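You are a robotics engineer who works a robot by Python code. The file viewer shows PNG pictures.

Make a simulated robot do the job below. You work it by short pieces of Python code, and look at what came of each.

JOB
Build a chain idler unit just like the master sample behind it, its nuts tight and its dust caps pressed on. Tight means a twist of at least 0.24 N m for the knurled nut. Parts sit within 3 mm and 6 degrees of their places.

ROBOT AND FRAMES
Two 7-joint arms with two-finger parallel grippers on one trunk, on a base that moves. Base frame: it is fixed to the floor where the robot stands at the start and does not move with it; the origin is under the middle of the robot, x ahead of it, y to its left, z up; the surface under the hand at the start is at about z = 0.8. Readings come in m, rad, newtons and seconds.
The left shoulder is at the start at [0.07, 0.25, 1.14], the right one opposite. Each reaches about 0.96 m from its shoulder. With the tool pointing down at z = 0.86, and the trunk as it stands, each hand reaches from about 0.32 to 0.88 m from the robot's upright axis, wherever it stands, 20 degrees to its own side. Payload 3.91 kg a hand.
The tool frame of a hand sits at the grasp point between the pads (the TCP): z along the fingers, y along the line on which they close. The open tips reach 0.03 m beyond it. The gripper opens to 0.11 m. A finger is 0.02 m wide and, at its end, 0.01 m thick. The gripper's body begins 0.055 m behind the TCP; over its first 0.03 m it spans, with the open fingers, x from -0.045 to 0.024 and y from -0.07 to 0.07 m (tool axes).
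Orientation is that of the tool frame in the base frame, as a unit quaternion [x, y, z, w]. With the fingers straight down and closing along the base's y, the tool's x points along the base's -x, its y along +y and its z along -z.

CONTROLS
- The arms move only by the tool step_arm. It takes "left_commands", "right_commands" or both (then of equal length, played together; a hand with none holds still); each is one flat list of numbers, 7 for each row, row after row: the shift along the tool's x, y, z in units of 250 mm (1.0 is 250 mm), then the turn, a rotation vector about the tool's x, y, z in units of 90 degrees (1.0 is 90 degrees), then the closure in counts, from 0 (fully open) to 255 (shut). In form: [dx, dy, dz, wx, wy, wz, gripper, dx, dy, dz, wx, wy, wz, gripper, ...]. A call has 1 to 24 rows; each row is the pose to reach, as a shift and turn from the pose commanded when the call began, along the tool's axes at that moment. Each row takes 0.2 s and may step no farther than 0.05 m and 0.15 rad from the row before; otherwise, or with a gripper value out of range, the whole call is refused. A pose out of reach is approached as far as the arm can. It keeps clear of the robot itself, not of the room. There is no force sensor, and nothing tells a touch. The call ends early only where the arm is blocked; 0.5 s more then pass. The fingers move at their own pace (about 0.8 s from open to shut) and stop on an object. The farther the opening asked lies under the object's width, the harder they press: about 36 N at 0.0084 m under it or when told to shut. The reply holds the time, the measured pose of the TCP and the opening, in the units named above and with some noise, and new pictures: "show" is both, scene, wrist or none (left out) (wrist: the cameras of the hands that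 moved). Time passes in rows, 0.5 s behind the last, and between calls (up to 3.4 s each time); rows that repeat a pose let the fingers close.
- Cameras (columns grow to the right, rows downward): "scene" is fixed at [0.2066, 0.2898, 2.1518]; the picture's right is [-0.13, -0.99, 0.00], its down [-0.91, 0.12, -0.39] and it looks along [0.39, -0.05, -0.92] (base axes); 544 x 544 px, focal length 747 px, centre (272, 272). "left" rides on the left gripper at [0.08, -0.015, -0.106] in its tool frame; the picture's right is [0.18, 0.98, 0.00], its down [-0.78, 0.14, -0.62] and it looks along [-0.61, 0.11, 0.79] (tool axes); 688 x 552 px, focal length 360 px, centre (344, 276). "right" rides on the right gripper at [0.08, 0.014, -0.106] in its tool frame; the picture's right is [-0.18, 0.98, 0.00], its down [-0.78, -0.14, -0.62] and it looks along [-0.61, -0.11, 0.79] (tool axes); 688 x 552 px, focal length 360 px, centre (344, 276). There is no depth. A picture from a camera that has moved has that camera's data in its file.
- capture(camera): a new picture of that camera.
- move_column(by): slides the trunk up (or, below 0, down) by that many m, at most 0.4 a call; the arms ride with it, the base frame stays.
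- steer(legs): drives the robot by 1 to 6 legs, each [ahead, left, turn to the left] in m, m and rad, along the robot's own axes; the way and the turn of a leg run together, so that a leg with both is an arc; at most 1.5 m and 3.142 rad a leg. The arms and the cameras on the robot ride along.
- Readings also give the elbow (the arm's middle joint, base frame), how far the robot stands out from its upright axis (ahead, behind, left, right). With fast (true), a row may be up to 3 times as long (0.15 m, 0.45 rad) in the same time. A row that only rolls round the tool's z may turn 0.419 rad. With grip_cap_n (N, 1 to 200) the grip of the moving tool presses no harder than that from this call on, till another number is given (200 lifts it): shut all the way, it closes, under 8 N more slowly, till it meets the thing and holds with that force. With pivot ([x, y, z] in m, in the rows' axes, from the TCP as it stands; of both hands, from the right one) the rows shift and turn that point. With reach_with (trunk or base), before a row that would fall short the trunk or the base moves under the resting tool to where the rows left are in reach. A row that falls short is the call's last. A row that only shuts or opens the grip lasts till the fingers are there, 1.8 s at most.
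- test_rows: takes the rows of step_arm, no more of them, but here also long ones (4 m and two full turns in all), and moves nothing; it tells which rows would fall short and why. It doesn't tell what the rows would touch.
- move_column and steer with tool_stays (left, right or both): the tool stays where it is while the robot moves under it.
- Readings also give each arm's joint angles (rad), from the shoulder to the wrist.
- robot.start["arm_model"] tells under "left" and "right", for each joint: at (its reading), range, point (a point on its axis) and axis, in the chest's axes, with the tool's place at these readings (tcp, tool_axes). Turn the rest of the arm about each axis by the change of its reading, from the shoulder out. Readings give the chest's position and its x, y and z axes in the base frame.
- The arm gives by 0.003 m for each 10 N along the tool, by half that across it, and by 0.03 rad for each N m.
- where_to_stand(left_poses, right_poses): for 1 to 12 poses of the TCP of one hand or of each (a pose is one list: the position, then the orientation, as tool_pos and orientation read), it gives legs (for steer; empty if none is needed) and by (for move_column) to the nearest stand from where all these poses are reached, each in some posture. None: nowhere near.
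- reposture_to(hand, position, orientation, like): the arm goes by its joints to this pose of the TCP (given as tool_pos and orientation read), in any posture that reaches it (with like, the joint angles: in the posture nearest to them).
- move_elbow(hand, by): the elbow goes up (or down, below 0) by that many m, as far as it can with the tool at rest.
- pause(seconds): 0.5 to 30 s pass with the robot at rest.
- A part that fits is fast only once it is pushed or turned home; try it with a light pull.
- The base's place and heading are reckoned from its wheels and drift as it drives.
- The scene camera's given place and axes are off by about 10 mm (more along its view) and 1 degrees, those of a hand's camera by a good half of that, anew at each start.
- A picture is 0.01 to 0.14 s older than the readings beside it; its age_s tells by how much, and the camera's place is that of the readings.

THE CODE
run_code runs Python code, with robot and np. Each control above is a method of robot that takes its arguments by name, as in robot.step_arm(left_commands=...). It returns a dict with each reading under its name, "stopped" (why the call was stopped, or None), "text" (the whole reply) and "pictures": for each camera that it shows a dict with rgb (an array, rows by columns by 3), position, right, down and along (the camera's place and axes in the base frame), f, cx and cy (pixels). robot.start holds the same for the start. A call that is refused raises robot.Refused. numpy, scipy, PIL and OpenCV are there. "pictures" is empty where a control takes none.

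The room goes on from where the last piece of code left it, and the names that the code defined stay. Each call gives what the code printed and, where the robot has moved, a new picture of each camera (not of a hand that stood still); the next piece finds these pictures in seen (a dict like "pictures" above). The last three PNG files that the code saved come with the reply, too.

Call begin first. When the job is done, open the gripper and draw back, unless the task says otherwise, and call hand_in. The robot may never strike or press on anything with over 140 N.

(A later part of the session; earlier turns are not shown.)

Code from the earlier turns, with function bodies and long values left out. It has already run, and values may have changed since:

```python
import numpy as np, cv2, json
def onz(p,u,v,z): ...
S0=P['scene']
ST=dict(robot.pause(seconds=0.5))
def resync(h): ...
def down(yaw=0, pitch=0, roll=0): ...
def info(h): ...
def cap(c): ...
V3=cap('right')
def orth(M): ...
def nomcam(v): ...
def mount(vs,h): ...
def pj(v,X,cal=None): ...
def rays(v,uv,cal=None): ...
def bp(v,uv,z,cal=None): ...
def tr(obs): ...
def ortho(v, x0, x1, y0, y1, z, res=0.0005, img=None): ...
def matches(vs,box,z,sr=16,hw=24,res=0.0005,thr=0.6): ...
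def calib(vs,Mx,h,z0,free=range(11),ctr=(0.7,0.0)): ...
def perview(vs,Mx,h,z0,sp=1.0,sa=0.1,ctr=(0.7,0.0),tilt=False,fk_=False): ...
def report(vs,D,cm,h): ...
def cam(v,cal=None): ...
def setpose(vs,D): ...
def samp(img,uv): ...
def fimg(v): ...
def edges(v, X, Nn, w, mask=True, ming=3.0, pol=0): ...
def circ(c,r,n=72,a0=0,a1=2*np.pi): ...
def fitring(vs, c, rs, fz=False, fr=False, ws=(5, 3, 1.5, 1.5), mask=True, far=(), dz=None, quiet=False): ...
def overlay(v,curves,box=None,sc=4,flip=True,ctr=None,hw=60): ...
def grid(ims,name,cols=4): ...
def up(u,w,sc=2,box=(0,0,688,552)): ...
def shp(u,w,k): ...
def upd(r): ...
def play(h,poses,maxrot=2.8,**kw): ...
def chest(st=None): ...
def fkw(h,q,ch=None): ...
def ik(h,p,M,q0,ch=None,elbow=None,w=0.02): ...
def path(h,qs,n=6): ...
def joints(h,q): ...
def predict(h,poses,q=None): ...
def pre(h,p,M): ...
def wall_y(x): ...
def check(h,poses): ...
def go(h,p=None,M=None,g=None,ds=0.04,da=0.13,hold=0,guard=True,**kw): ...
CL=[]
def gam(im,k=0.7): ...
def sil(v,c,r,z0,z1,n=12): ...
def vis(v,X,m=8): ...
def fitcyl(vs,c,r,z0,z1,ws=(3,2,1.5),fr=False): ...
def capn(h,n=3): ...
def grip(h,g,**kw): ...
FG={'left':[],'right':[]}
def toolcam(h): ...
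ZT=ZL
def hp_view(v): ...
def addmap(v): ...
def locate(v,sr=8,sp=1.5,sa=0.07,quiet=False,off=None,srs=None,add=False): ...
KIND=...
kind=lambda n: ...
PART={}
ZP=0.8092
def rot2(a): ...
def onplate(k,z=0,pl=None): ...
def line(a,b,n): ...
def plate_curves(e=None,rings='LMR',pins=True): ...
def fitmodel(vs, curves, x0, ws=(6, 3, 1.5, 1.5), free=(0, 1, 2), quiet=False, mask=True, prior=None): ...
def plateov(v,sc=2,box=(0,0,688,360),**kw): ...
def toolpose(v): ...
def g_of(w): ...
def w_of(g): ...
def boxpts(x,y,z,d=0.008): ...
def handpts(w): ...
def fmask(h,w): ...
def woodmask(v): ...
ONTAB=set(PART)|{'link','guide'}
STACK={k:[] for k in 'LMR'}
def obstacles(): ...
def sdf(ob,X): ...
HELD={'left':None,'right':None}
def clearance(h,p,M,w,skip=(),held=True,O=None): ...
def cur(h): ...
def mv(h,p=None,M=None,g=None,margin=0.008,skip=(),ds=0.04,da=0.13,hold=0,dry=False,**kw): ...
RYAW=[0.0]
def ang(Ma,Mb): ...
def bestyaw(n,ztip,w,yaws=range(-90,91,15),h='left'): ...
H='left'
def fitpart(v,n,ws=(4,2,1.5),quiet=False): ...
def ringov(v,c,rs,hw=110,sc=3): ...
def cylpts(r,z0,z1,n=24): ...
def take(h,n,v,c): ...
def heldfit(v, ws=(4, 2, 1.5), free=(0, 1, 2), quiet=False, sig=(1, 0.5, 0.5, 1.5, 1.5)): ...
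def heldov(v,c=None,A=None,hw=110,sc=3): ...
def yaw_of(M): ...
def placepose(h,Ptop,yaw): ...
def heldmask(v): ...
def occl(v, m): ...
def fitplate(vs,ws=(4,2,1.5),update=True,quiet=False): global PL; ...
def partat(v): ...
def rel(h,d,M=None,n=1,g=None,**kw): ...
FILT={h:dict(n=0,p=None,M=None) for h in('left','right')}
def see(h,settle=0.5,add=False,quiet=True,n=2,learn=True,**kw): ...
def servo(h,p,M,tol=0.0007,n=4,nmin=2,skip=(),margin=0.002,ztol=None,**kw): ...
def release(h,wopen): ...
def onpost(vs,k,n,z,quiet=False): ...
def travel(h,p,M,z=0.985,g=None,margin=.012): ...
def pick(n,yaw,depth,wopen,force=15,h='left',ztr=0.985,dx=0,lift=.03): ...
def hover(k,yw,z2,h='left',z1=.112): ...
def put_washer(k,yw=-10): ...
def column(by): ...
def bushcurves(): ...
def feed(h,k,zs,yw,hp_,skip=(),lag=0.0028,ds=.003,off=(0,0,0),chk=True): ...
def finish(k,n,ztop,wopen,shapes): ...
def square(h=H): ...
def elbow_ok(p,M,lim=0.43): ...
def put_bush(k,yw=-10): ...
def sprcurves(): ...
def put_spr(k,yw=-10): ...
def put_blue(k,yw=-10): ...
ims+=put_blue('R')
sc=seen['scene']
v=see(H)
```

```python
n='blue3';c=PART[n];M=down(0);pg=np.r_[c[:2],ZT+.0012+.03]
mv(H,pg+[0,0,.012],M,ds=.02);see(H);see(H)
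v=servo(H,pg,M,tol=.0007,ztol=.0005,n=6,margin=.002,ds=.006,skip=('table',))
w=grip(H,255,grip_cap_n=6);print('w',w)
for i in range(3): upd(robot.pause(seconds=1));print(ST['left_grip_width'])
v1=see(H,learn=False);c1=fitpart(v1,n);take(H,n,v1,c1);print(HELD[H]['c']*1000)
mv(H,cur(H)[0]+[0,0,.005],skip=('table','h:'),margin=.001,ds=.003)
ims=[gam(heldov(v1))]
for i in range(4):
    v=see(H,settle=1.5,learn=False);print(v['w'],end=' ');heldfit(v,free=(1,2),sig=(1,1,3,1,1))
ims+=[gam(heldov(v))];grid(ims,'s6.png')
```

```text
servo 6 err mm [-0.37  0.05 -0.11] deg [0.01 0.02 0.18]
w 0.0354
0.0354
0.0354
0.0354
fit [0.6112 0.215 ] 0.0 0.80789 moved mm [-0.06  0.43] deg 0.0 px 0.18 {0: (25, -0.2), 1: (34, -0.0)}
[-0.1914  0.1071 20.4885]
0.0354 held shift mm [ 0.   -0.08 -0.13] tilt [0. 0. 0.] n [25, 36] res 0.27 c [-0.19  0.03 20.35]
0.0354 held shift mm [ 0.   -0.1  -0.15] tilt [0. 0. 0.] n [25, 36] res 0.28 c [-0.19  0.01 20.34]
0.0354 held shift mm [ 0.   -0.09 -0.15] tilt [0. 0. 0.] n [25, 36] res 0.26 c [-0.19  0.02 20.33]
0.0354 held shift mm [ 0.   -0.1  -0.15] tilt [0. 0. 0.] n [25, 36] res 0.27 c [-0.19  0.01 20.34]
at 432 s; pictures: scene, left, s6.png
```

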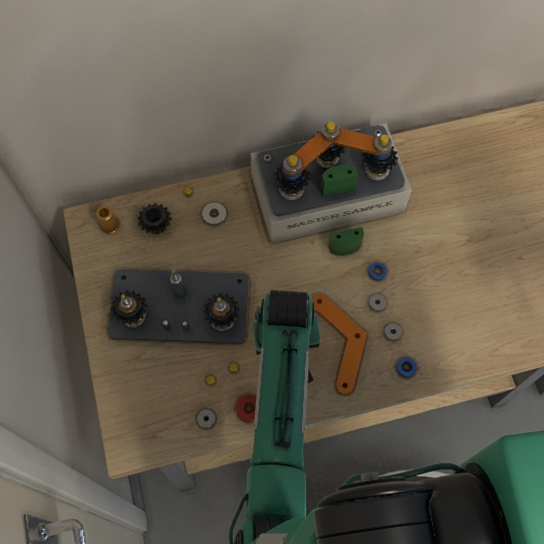

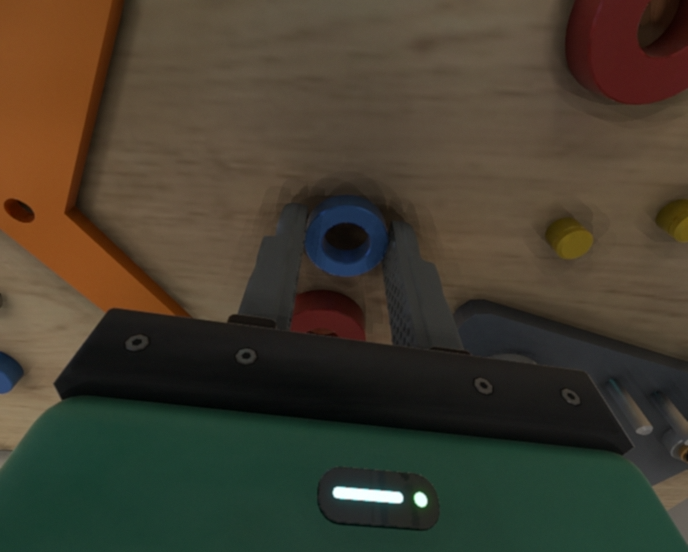

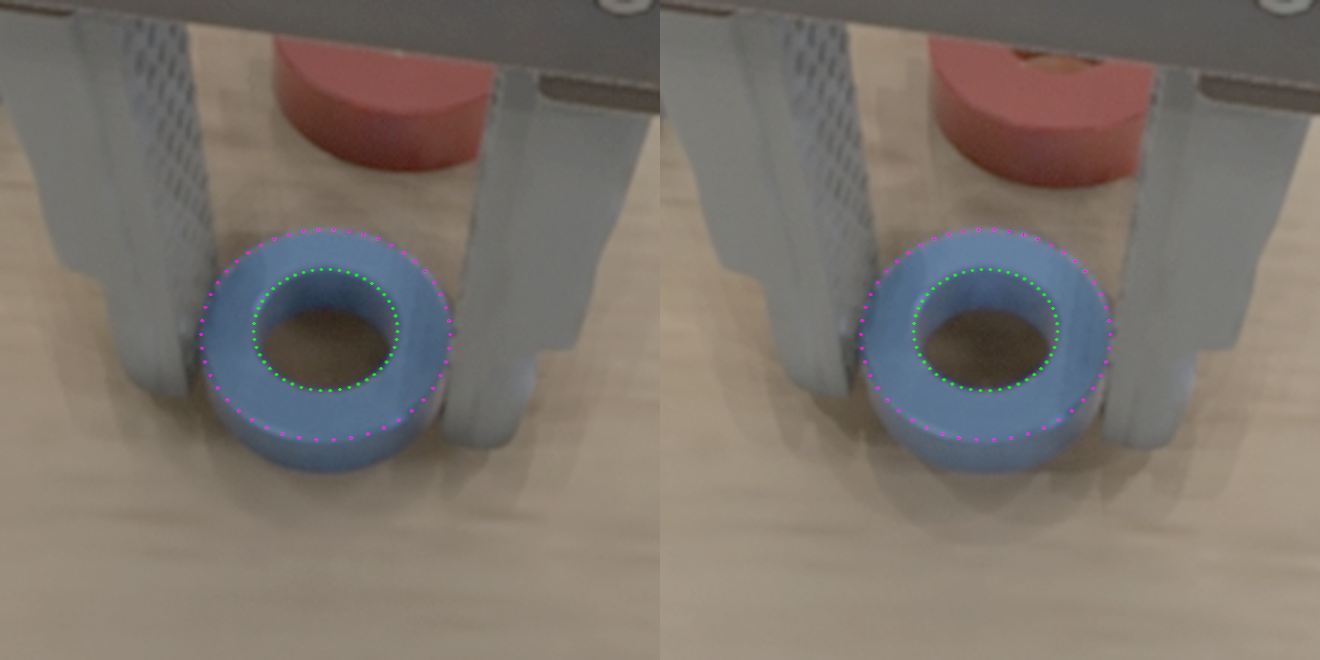

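```python
_play=play
def play(h,poses,**kw):
    ok=_play(h,poses,**kw)
    Hd=HELD[h]
    if Hd is not None and poses[-1][2]==255:
        Hd.setdefault('w0',ST[h+'_grip_width'])
        if abs(ST[h+'_grip_width']-Hd['w0'])>0.0015: raise RuntimeError('grip changed %s -> %s'%(Hd['w0'],ST[h+'_grip_width']))
    return ok
mv(H,cur(H)[0]+[0,0,.02],skip=('table','h:'),margin=.001,ds=.01);v=see(H);heldfit(v)
ims=put_blue('R');grid(ims,'s7.png',4)
```

```text
held shift mm [ 0.24 -0.13 -0.4 ] tilt [0. 0. 0.] n [25, 36] res 0.38 c [ 0.05 -0.02 20.09]
fit [0.7801 0.3948] -9.22 0.8092 moved mm [ 0.01 -0.08] deg -0.06 px 0.17 {0: (19, -0.0), 2: (8, -0.1), 3: (26, -0.4), 4: (24, 0.2), 7: (9, 0.0), 9: (16, -0.0), 10: (16, 0.1)}
servo 4 err mm [ 0.51 -1.52 -1.53] deg [0.04 0.09 0.17]
fit [0.7801 0.3948] -9.21 0.8092 moved mm [-0.    0.04] deg 0.01 px 0.17 {0: (21, -0.1), 2: (8, 0.1), 3: (22, -0.4), 4: (24, 0.1), 7: (11, 0.1), 9: (16, 0.0), 10: (16, 0.0)}
held shift mm [-0.1  -0.06  0.43] tilt [0. 0. 0.] n [25, 36] res 0.17 c [-0.29  0.05 20.91]
servo 5 err mm [ 0.97 -0.53 -0.08] deg [-0.04 -0.31  0.17]
part at [ 1.08 -0.54 90.53]
left pos [0.6914 0.3215 0.9219] err mm [-1.7  2.6  1.3] deg [ 0.    0.03 -0.05] w 0.0354 q [0.213, 0.405, -0.148, 1.456, 0.424, -1.611, -0.082] elb [0.3149, 0.3454, 1.1145] chest [0.1553, -0.0581, 1.4695]
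z 70.0 dev [ 0.4 -0.1 -0.6] [-0.01 -0.31  0.17] slip [0.  0.1 0.6] plate [-0.1  0.1] w 0.0354
z 63.8 dev [0.3 0.1 0.2] [-0.03 -0.31  0.17] slip [ 0. -0. -0.] plate [-0.1  0. ] w 0.0354
blue3 on R top at mm 73.1 expected 73.80000000000001
fit [0.7801 0.3948] -9.2 0.8092 moved mm [-0.02  0.02] deg 0.01 px 0.16 {0: (41, 0.1), 2: (8, 0.0), 3: (23, -0.2), 4: (24, 0.2), 5: (24, -0.0), 7: (3, 0.1), 8: (16, -0.0), 9: (16, 0.1)}
blue3 on R top at mm 73.8 expected 73.80000000000001
at 453 s; pictures: scene, left, s7.png
```

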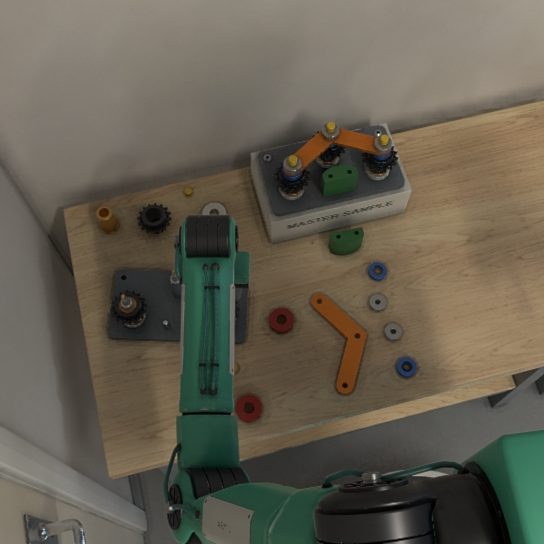

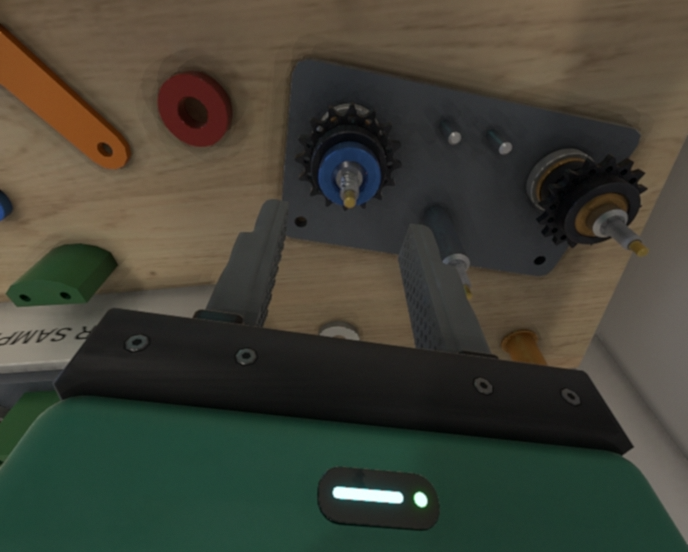

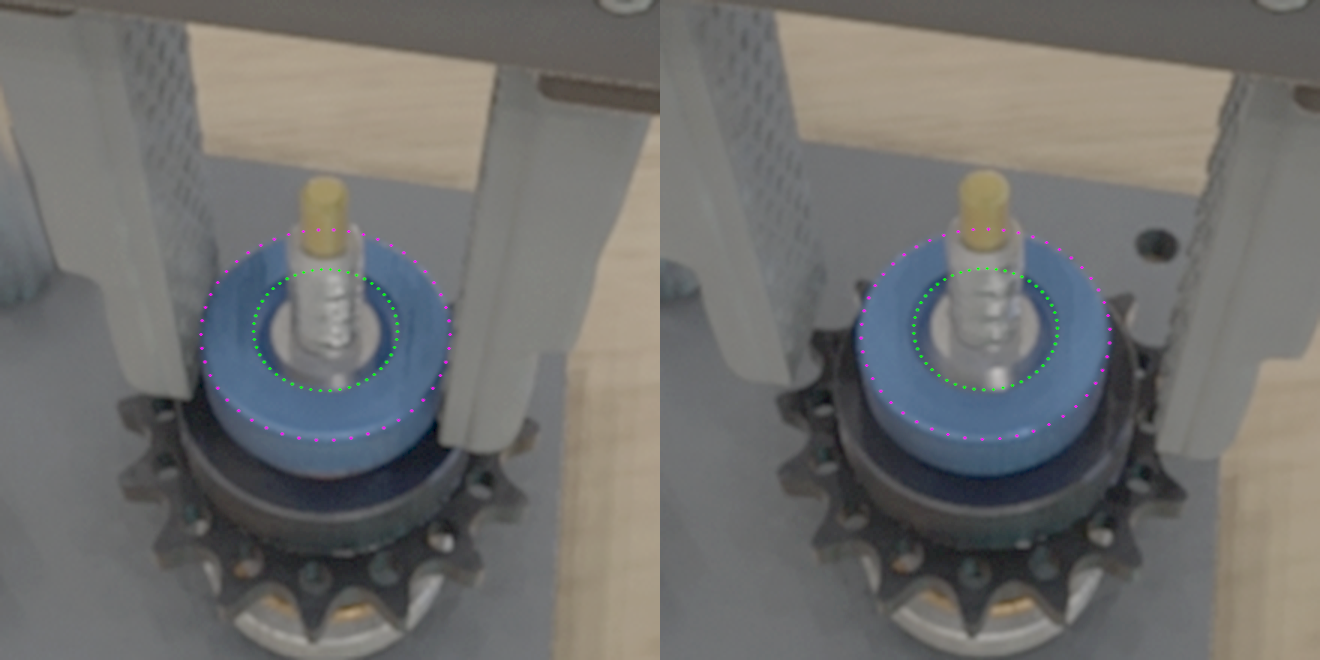

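```python
def pick(n,yaw,depth,wopen,force=15,h='left',ztr=0.985,dx=0,lift=.025,margin=.005):
    K=kind(n);c=PART[n];M=down(yaw);o=M[:,0]*dx
    pg=np.r_[c[:2],c[2]-depth+.03]+o;print('clear',clearance(h,pg,M,wopen,skip=('table',n)))
    ph=np.r_[c[:2],c[2]+.03+.008]+o
    travel(h,ph,M,z=ztr,g=g_of(wopen))
    mv(h,ph+[0,0,.025],M,margin=margin);v=see(h,add=True)
    mv(h,ph,M,margin=min(margin,.004),ds=.02);v0=see(h,add=True);c=PART[n]=fitpart(v0,n)
    pg=np.r_[c[:2],c[2]-depth+.03]+o;sk=('table',n) if n[:3]=='spr' else ('table',)
    mv(h,pg+[0,0,.004],M,margin=.002,skip=sk,ds=.01);see(h)
    v=servo(h,pg,M,tol=.0009,ztol=.0007,n=6,nmin=1,margin=.002,ds=.006,skip=sk)
    w=grip(h,255,grip_cap_n=force);v1=see(h,learn=False);c1=fitpart(v1,n);take(h,n,v1,c1);HELD[h]['v1']=v1
    print('w',w,v1['w'],'in tool',(HELD[h]['c']*1000).round(2),'tilt',np.degrees(HELD[h]['A'][:2,2]).round(2))
    mv(h,cur(h)[0]+[0,0,.005],skip=('table','h:'),margin=.001,ds=.003)
    v2=see(h,settle=2.5);c2,_=heldfit(v2,free=(1,2),sig=(1,1,3,1,1))
    if np.linalg.norm(c2-HELD[h]['c'])>.0012 or abs(v2['w']-v1['w'])>.0006: raise RuntimeError('creeps %s %s'%(v1['w'],v2['w']))
    mv(h,cur(h)[0]+[0,0,lift],skip=('table','h:'),margin=.001,ds=.012)
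    v2=see(h);info(h)
    return [gam(ringov(v0,c,K['rs'])),gam(heldov(v2))]
mv(H,[0.66,0.2,0.97]);mv(H,[0.59,0.03,0.93],down(-10))
ims=pick('blue2',-10,.0093,.054,force=6,ztr=.92)
mv(H,[0.57,0.02,0.93]);mv(H,[0.68,0.21,0.98]);elbow_ok([0.718,0.491,0.98],down(-10))
ims+=put_blue('L');grid(ims,'s8.png',2)
```

```text
clear [(0.0401, 'f:linklC2'), (0.0404, 'f:linklC3'), (0.0409, 'f:nut2')]
fit [ 0.5562 -0.004 ] 0.0 0.80789 moved mm [0.12 0.  ] deg 0.0 px 0.13 {0: (42, 0.1), 1: (34, 0.1)}
servo 6 err mm [-1.19 -1.01 -0.23] deg [ 0.04 -0.33 -0.26]
fit [ 0.5558 -0.0043] 0.0 0.80789 moved mm [-0.42 -0.31] deg 0.0 px 0.21 {0: (23, 0.2), 1: (34, 0.2)}
w 0.0343 0.0343 in tool [-0.31  0.2  20.49] tilt [-0.33  0.11]
held shift mm [ 0.   -0.06  0.09] tilt [0. 0. 0.] n [23, 35] res 0.36 c [-0.31  0.13 20.57]
left pos [ 0.5562 -0.0051  0.8603] err mm [-2.2  2.6  1.4] deg [ 0.01 -0.13 -0.25] w 0.0343 q [0.003, 0.03, -0.564, 1.585, 0.023, -1.566, 0.384] elb [0.2394, 0.1921, 1.0689] chest [0.1543, -0.0609, 1.47]
fit [0.7801 0.3949] -9.2 0.8092 moved mm [0.03 0.05] deg -0.01 px 0.16 {0: (34, 0.1), 2: (16, -0.2), 3: (9, 0.3), 5: (24, -0.0), 7: (18, 0.1), 8: (16, 0.1), 9: (16, 0.0)}
servo 4 err mm [-0.63 -0.25  0.34] deg [ 0.3  -0.26  0.16]
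fit [0.7801 0.3949] -9.24 0.8092 moved mm [-0.04  0.02] deg -0.04 px 0.12 {0: (33, 0.1), 2: (13, -0.1), 3: (5, 0.3), 5: (24, -0.0), 7: (18, 0.1), 8: (16, 0.1), 9: (16, 0.0)}
held shift mm [-0.19 -0.1   0.5 ] tilt [0. 0. 0.] n [23, 35] res 0.2 c [-0.51  0.1  20.99]
servo 5 err mm [-0.4   0.09  0.1 ] deg [0.22 0.05 0.17]
part at [-0.42  0.17 90.7 ]
left pos [0.7168 0.4899 0.9232] err mm [-2.8  2.3  1.7] deg [0.16 0.26 0.2 ] w 0.0341 q [0.351, 0.564, -0.054, 1.101, 0.546, -1.487, -0.377] elb [0.3543, 0.4014, 1.1576] chest [0.1553, -0.0588, 1.4693]
z 70.0 dev [-0.4  0.1  1. ] [0.16 0.05 0.15] slip [ 0.  -0.1  0.5] plate [ 0. -0.] w 0.0341
z 63.8 dev [-0.3 -0.3  1.2] [0.2  0.06 0.17] slip [ 0.  -0.1  0.4] plate [ 0.  -0.1] w 0.0341
blue2 on L top at mm 72.9 expected 73.80000000000001
fit [0.7801 0.395 ] -9.24 0.8092 moved mm [-0.02  0.11] deg -0.0 px 0.13 {0: (43, 0.0), 2: (23, -0.0), 3: (9, 0.3), 4: (24, -0.0), 5: (24, 0.0), 6: (18, -0.1), 7: (16, 0.4), 8: (16, -0.0)}
blue2 on L top at mm 73.2 expected 73.80000000000001
at 498 s; pictures: scene, left, s8.png
```

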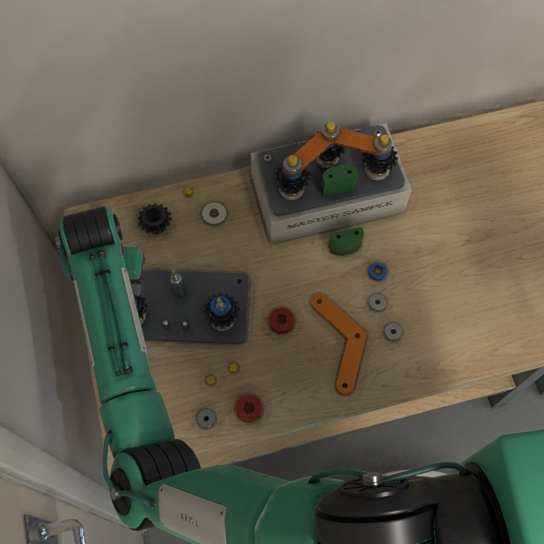

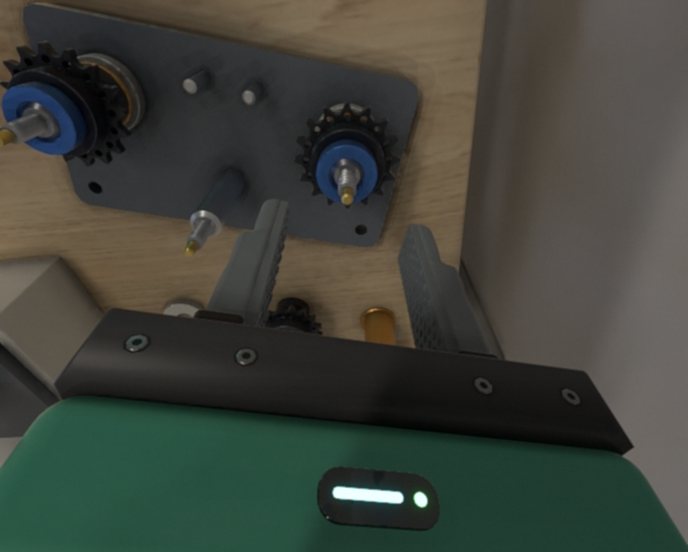

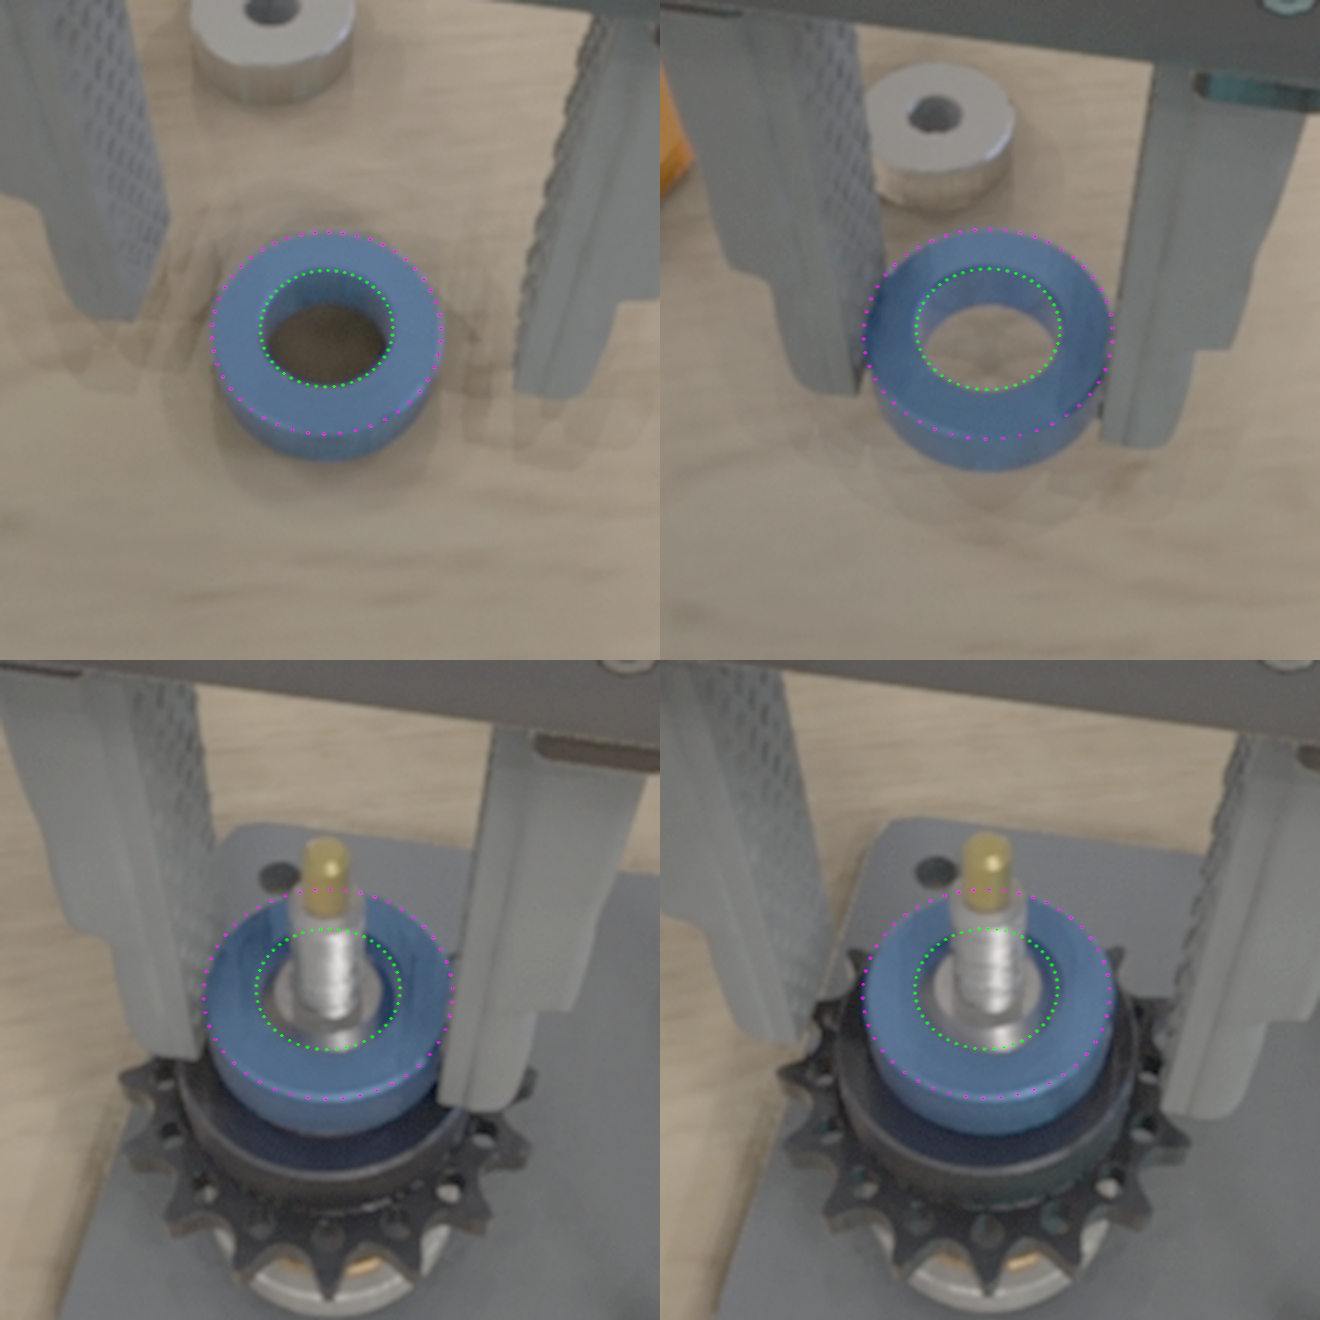

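```python
def drive(legs):
    upd(robot.steer(legs=legs,tool_stays='both'))
    for h in('left','right'): resync(h);FILT[h]['p']=None;info(h)
    print(ST['robot x, y, heading'],ST['stands out'])
mv(H,[0.76,0.40,1.0],down(0));mv(H,[0.80,0.30,1.02],down(0,10));info(H)
drive([[0.005,0.10,0]])
drive([[0,0,-0.436]])
v=see(H,quiet=False,srs=(30,8,3),sp=10,sa=0.6);print(v['dev'])
```

```text
left pos [0.8013 0.2978 1.023 ] err mm [-1.5  1.1  4.8] deg [ 0.17 -0.1  -0.2 ] w 0.0522 q [0.449, 0.346, -0.155, 1.419, 0.368, -1.639, 0.089] elb [0.4046, 0.3257, 1.1401] chest [0.1547, -0.0599, 1.471]
left pos [0.8011 0.2965 1.0234] err mm [0. 0. 0.] deg [0. 0. 0.] w 0.0522 q [0.449, 0.22, -0.253, 1.471, 0.271, -1.679, 0.22] elb [0.4132, 0.3734, 1.1287] chest [0.1597, 0.0362, 1.4698]
right pos [ 0.5982 -0.292   1.0628] err mm [0. 0. 0.] deg [0. 0. 0.] w 0.1098 q [0.232, 1.093, -0.695, 2.155, 0.777, -1.299, 0.686] elb [0.2861, -0.5598, 1.2864] chest [0.1597, 0.0362, 1.4698]
[0.1544, 0.0403, 0.004] [0.681, 0.29, 0.401, 0.686]
left pos [0.8044 0.2876 1.0222] err mm [0. 0. 0.] deg [0. 0. 0.] w 0.0522 q [-0.002, 0.482, 0.243, 1.787, 0.431, -1.698, 0.304] elb [0.427, 0.3939, 1.1189] chest [0.1586, 0.0382, 1.4709]
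right pos [ 0.5951 -0.2964  1.0628] err mm [0. 0. 0.] deg [0. 0. 0.] w 0.1098 q [0.613, 0.527, -0.951, 1.859, 0.703, -1.525, 0.37] elb [0.2203, -0.479, 1.1898] chest [0.1586, 0.0382, 1.4709]
[0.1556, 0.0404, -0.448] [0.593, 0.29, 0.562, 0.518]
loc n 432 px 0.06 d mm [-0.19  1.09 -0.49] deg [-0.01 -0.02  0.17]
(array([ 0.0026, -0.0001, -0.0032]), array([ 0.2674, -0.1719,  0.3674]))
at 509 s; pictures: scene, right, left
```

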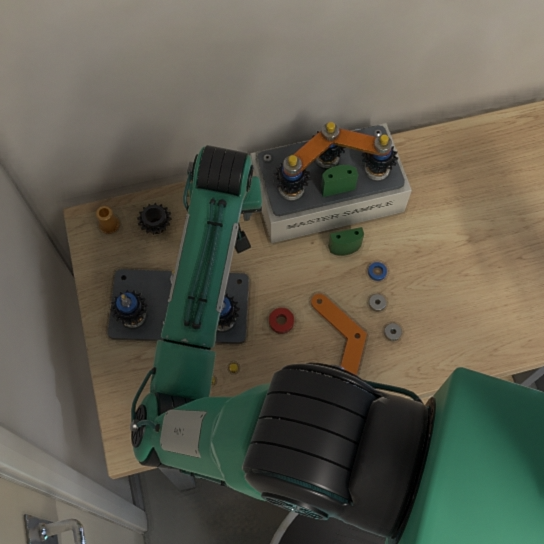

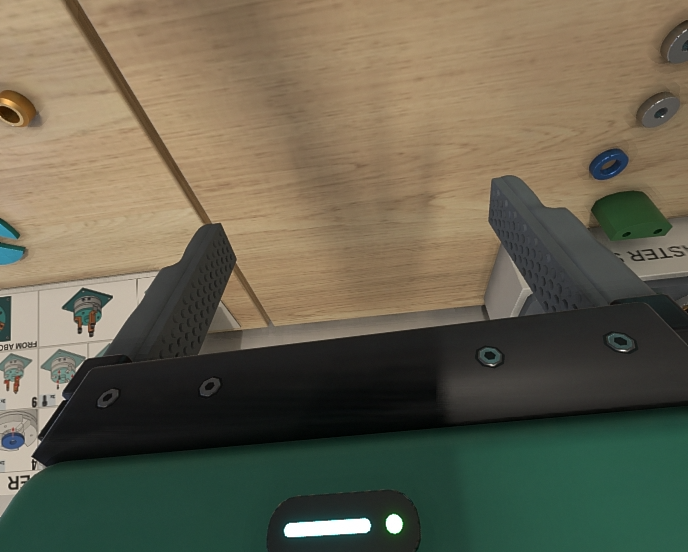

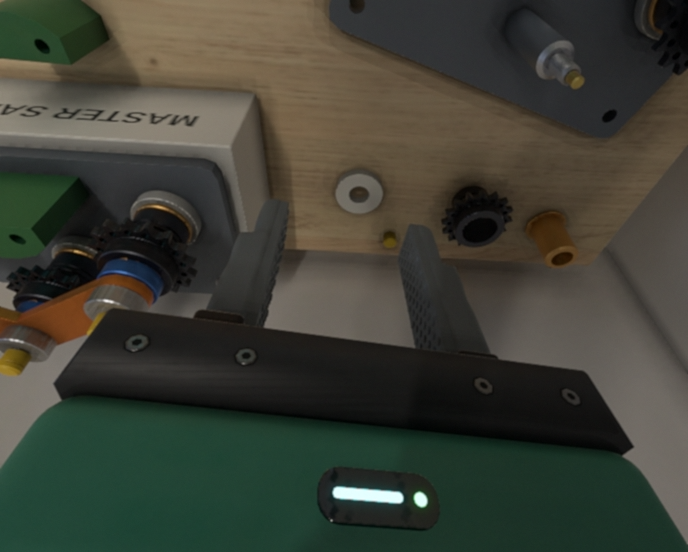

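```python
RYAW[0]=np.radians(0.15)
obs=[(v,(645,293)),(v,(680,338)),(FG['left'][0],(541,165)),(FG['left'][0],(575,335)),(CL[13],(477,215)),(V3,(688-578/4,330-530/4))]
A=np.zeros((2,2));b=np.zeros(2)
for u,uv in obs:
    c,d=rays(u,uv);n_=np.array([-d[1],d[0]]);n_/=np.linalg.norm(n_);A+=np.outer(n_,n_);b+=n_*(n_@c[:2])
X=np.linalg.solve(A,b);print(X)
for u,uv in obs:
    c,d=rays(u,uv);n_=np.array([-d[1],d[0]]);n_/=np.linalg.norm(n_);print(round(n_@(X-c[:2]),4),np.degrees(np.arctan2(d[1],d[0])).round(1))
print(bp(v,(604,259),ZT),bp(v,(400,252),ZT))
grid([gam(overlay(u,[np.c_[np.tile(X,(40,1)),np.linspace(.7,1.1,40)]],box=(400,0,688,400),sc=2)) for u in (v,FG['left'][0],CL[12])],'s9.png')
```

```text
[0.9896 0.699 ]
-0.0049 56.5
-0.0085 56.9
0.001 43.1
0.0054 42.5
0.0017 48.4
0.0059 74.8
[0.9571 0.6314 0.7973] [0.9968 0.387  0.7973]
at 509 s; pictures: s9.png
```

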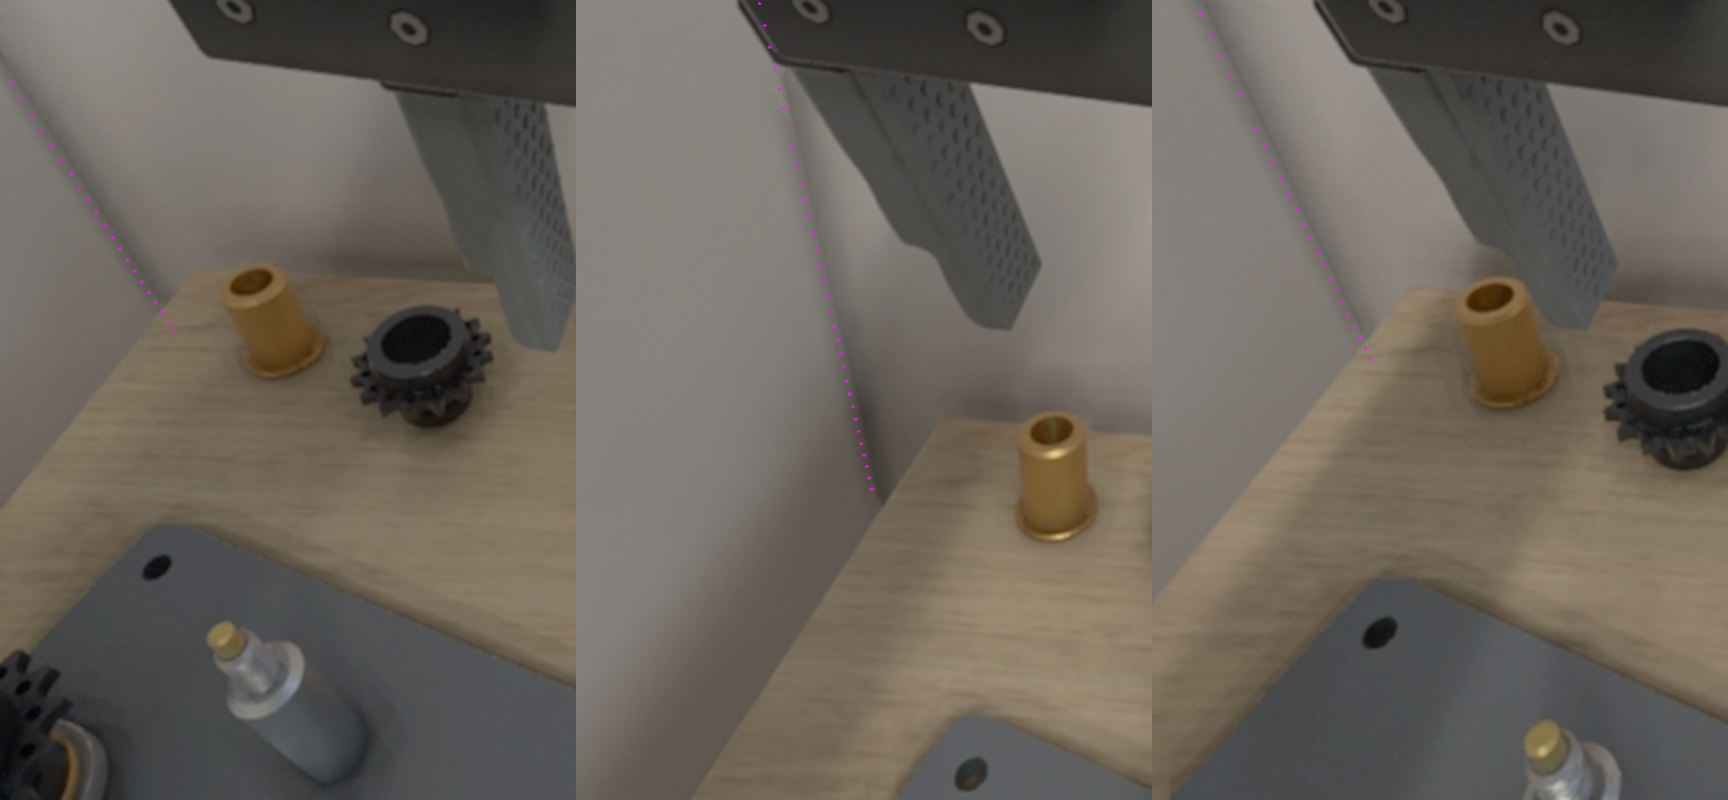

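```python
_obst=obstacles
def obstacles():
    O=_obst();a=np.radians(7.4)
    O['backwall']=('b',.982,.695,a,0,.3,-2,.3,0,2.5);O['leftwall']=('b',.982,.690,a,-2,.3,0,.3,0,2.5);return O
column(-0.05)
bestyaw('w1',ZT+.0015,.066,(0,7,15,30))
pre(H,[0.9175,0.3187,0.83],down(7))
mv(H,[0.88,0.32,0.99],down(7));info(H)
KIND['w']['h']=.0098;PART['w1'][2]=ZT+.0098
ims=pick('w1',7,.008,.066,force=10,ztr=.96);grid(ims,'t1.png')
```

```text
left tool moved [-0.2 -0.2  0.3]
right tool moved [-0.2 -0.1  0.2]
left pos [0.8042 0.2875 1.0226] err mm [-0.2 -0.1  0.4] deg [0. 0. 0.] w 0.0522 q [0.033, 0.511, 0.265, 1.866, 0.466, -1.817, 0.326] elb [0.4424, 0.4022, 1.0764] chest [0.1591, 0.0391, 1.4206]
0 [(0.013, 'b:plinth'), (0.0185, 'b:mplate'), (0.0323, 'f:spr1')]
7 [(0.0178, 'b:plinth'), (0.0227, 'b:mplate'), (0.0326, 'f:spr1')]
15 [(0.0161, 'b:plinth'), (0.0203, 'b:mplate'), (0.0312, 'b:ms0')]
30 [(0.0148, 'b:plinth'), (0.0175, 'b:mplate'), (0.0342, 'f:spr1')]
pred q [ 0.44  0.47  0.12  0.84  0.38 -1.38  0.17] err 0.0 elb [0.558 0.329 1.108] max y 0.394
left pos [0.8841 0.3145 0.9904] err mm [ 3.9 -2.3 -1. ] deg [ 0.2   0.06 -0.1 ] w 0.0522 q [0.288, 0.553, 0.201, 1.433, 0.468, -1.834, 0.311] elb [0.5232, 0.3754, 1.1031] chest [0.16, 0.0381, 1.4218]
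clear [(0.0178, 'b:plinth'), (0.0229, 'b:mplate'), (0.0326, 'f:spr1')]
fit [0.9175 0.3186] 0.0 0.80709 moved mm [ 0.03 -0.09] deg 0.0 px 0.11 {0: (44, -0.1), 1: (34, 0.0)}
servo 4 err mm [-0.76  0.02  0.63] deg [ 0.26 -0.09  0.  ]
fit [0.9169 0.3186] 0.0 0.80709 moved mm [-0.61 -0.06] deg 0.0 px 0.11 {0: (24, -0.1), 1: (34, -0.1)}
w 0.0446 0.0446 in tool [-0.08  0.   23.21] tilt [0.   0.06]
held shift mm [ 0.   -0.02 -0.06] tilt [0. 0. 0.] n [24, 35] res 0.18 c [-0.08 -0.01 23.16]
left pos [0.9186 0.3153 0.8626] err mm [0.7 0.2 2.8] deg [ 0.07  0.01 -0.06] w 0.0446 q [0.396, 0.496, 0.113, 0.981, 0.405, -1.477, 0.209] elb [0.55, 0.3439, 1.1035] chest [0.1608, 0.0396, 1.4217]
at 530 s; pictures: scene, left, t1.png
```

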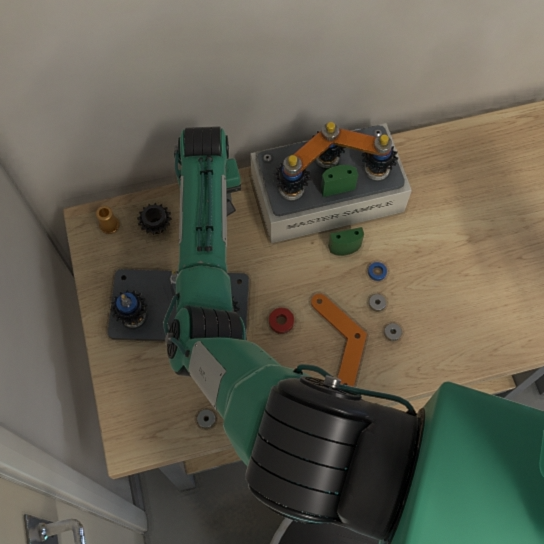

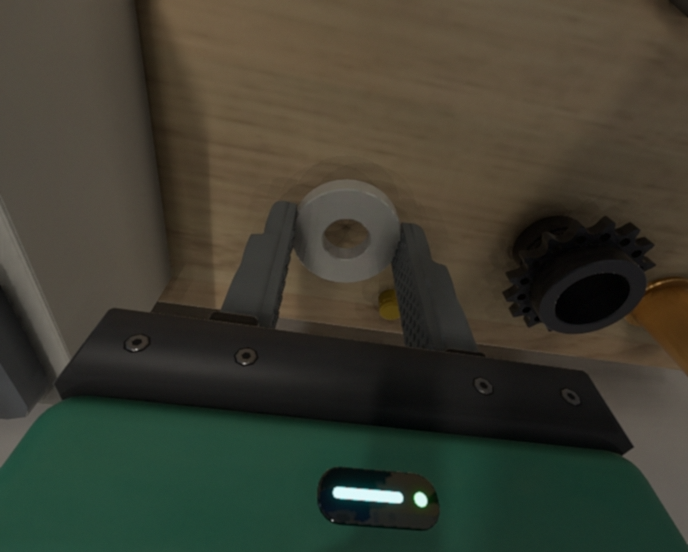

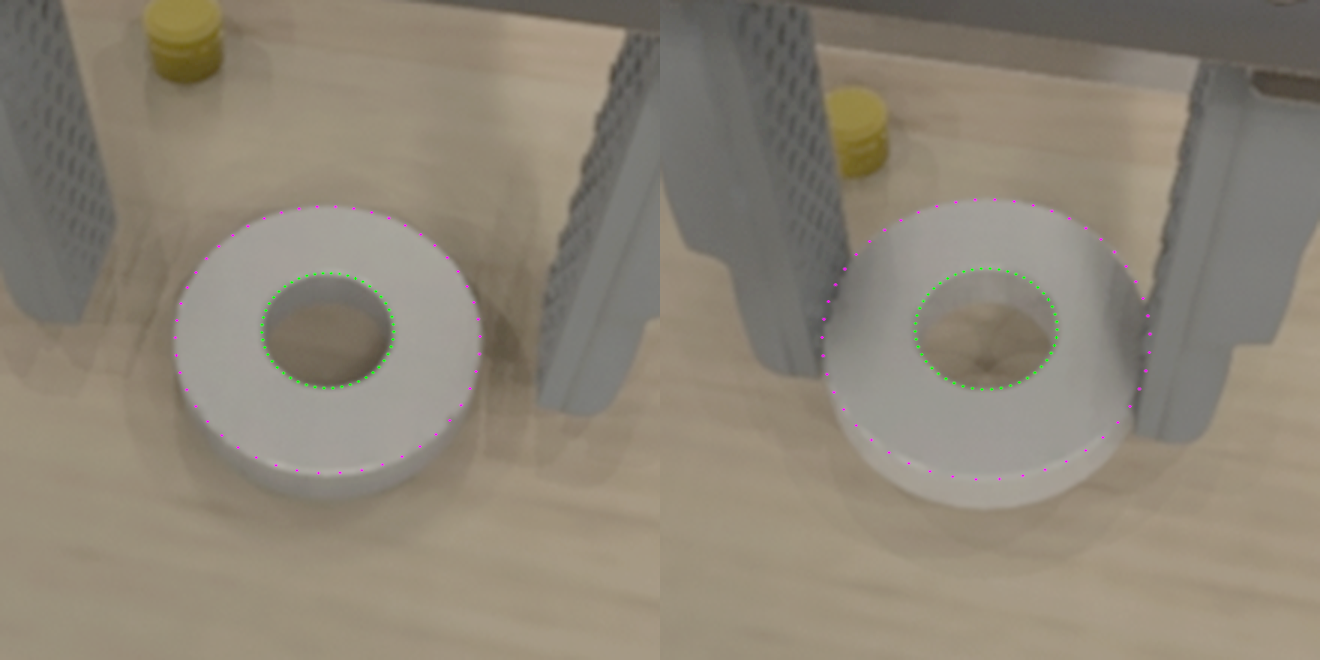

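```python
n='w1';Hd=HELD[H];p,M=placepose(H,PART[n]+[0,0,.004],7);mv(H,p,M,skip=('table','h:'),margin=.001,ds=.008);v=see(H);v=see(H)
p,M=placepose(H,PART[n]+[0,0,.0003],7);mv(H,p,M,skip=('table','h:'),margin=.001,ds=.002);v=see(H,learn=False);print(v['dev'],v['w'])
release(H,.062);ONTAB.add(n);v=see(H);c=PART[n]=fitpart(v,n)
M=down(7);pg=np.r_[c[:2],ZT+.0008+.03]
v=servo(H,pg,M,tol=.001,ztol=.0005,n=7,nmin=1,margin=.002,ds=.004,skip=('table',))
w=grip(H,255,grip_cap_n=7);v1=see(H,learn=False);c1=fitpart(v1,n);take(H,n,v1,c1);print(w,HELD[H]['c']*1000)
mv(H,cur(H)[0]+[0,0,.005],skip=('table','h:'),margin=.001,ds=.003)
for i in range(2):
    v=see(H,settle=2);print(v['w'],end=' ');heldfit(v,free=(1,2),sig=(1,1,3,1,1))
grid([gam(heldov(v))],'t2.png')
```

```text
(array([ 0.0003,  0.0005, -0.0001]), array([ 0.0027,  0.0095, -0.0424])) 0.0446
fit [0.9178 0.3191] 0.0 0.80709 moved mm [0.26 0.44] deg 0.0 px 0.11 {0: (43, -0.0), 1: (34, -0.0)}
servo 1 err mm [0.22 0.01 0.12] deg [ 0.08  0.07 -0.02]
fit [0.9173 0.3193] 0.0 0.80709 moved mm [-0.54  0.26] deg 0.0 px 0.13 {0: (24, -0.1), 1: (34, -0.1)}
0.0443 [ 0.6418 -0.0246 21.1969]
0.0443 held shift mm [ 0.    0.02 -0.03] tilt [0. 0. 0.] n [24, 35] res 0.16 c [ 0.64 -0.   21.17]
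0.0443 held shift mm [ 0.    0.02 -0.04] tilt [0. 0. 0.] n [24, 35] res 0.18 c [ 0.64 -0.   21.16]
at 543 s; pictures: scene, left, t2.png
```

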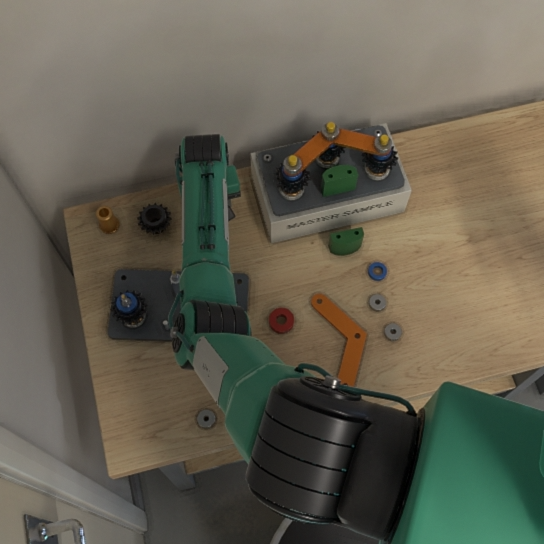

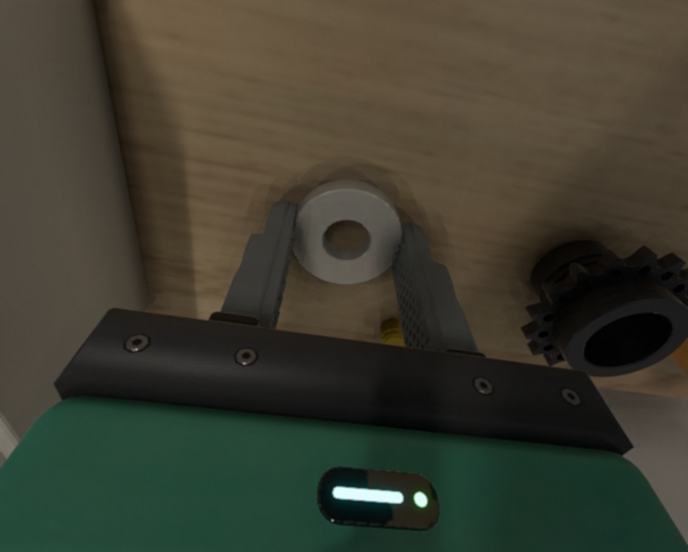

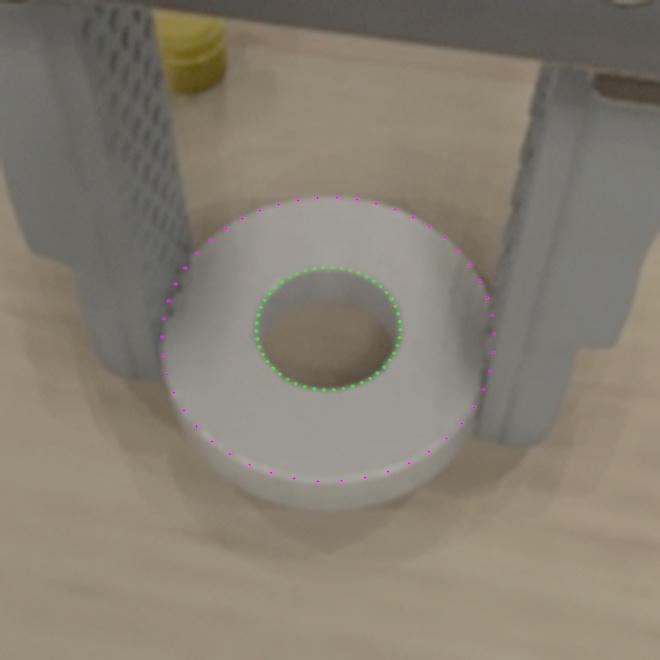

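```python
def put_washer(k,yw=-10):
    n=HELD[H]['n'];hp_=.0098
    v=hover(k,yw,.080)
    zl=.1072-(HELD[H]['c'][2]+hp_+.055);print('zl',zl)
    v,ok=feed(H,k,[.070,.058,.04,zl],yw,hp_,skip=('b:post',))
    ims=[heldov(v)]
    if not ok: return ims
    release(H,.062);STACK[k].append((n,.024,0,.01))
    v=see(H);onpost([v],k,n,.0098);ims+=[ringov(v,onplate(k,.0098),[.0237])]
    mv(H,np.r_[cur(H)[0][:2],ZP+.16],skip=('b:post',),margin=.004,ds=.025)
    v=see(H);fitplate([v]);onpost([v],k,n,.0098);return ims
mv(H,cur(H)[0]+[0,0,.03],skip=('table','h:'),ds=.008);mv(H,[0.90,0.325,0.975],ds=.015);info(H)
column(0.05)
o=pre(H,np.r_[onplate('M')[:2],0.98],down(0));elbow_ok(np.r_[onplate('M')[:2],0.98],down(0),.45)
p,M=placepose(H,onplate('M',.138),0);mv(H,p,M,ds=.015)
grid([gam(i) for i in put_washer('M',-5)],'t3.png')
```

```text
left pos [0.9006 0.3221 0.9776] err mm [0.8 1.3 1.8] deg [ 0.07  0.36 -0.17] w 0.0443 q [0.332, 0.56, 0.182, 1.332, 0.464, -1.784, 0.283] elb [0.5365, 0.3722, 1.1091] chest [0.1607, 0.0398, 1.4216]
left tool moved [ 1.2 -0.9 -1.3]
right tool moved [ 0.   0.  -0.5]
left pos [0.9018 0.3212 0.9763] err mm [2.  0.4 0.5] deg [-0.02  0.01 -0.17] w 0.0443 q [0.316, 0.532, 0.168, 1.244, 0.442, -1.67, 0.262] elb [0.5296, 0.3637, 1.1488] chest [0.1607, 0.0379, 1.4688]
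pred q [-0.17  0.55  0.41  1.67  0.58 -1.71  0.16] err 0.0 elb [0.387 0.446 1.134] max y 0.446
fit [0.7802 0.395 ] -9.26 0.8092 moved mm [ 0.14 -0.06] deg -0.01 px 0.19 {0: (38, 0.0), 1: (12, -0.2), 2: (11, 0.1), 3: (12, 0.3), 4: (24, 0.0), 5: (24, -0.2), 6: (16, -0.0), 7: (16, -0.2), 8: (16, -0.2)}
servo 2 err mm [-0.23 -0.26 -0.78] deg [-0.09 -0.18 -0.29]
fit [0.7802 0.3949] -9.24 0.8092 moved mm [-0.03 -0.04] deg 0.02 px 0.22 {0: (33, -0.0), 1: (11, -1.8), 2: (10, 0.0), 3: (11, 0.3), 4: (24, -0.1), 5: (24, -0.3), 6: (8, -0.0), 7: (16, -0.2), 8: (16, -0.4)}
held shift mm [ 0.05  0.19 -0.2 ] tilt [0. 0. 0.] n [24, 34] res 0.46 c [ 0.7   0.16 20.99]
servo 5 err mm [1.02 0.28 0.26] deg [ 0.13  0.03 -0.14]
part at [ 1.01  0.32 90.06]
left pos [0.7574 0.3963 0.9223] err mm [2.1 0.9 2.3] deg [ 0.17  0.07 -0.12] w 0.0443 q [-0.161, 0.548, 0.332, 1.548, 0.564, -1.569, 0.061] elb [0.3886, 0.4423, 1.1325] chest [0.1586, 0.0404, 1.4686]
zl 0.021203069751069614
z 70.0 dev [-0.2  0.   0.1] [ 0.12  0.04 -0.13] slip [ 0.  -0.1  0.3] plate [-0.1 -0. ] w 0.0443
z 58.0 dev [ 0.8 -0.   0.3] [ 0.08  0.08 -0.14] slip [0.  0.3 1.4] plate [-0.1  0.1] w 0.0442
z 40.0 dev [-0.1 -0.   0.8] [ 0.04 -0.25 -0.18] slip [0.  0.6 1.9] plate [-0.1  0.1] w 0.0442
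z 21.2 dev [-0.1 -0.2  0.1] [ 0.15 -0.14 -0.18] slip [0.  0.6 2.1] plate [-0.1  0.2] w 0.0442
RESISTS
at 567 s; pictures: scene, left, t3.png
```

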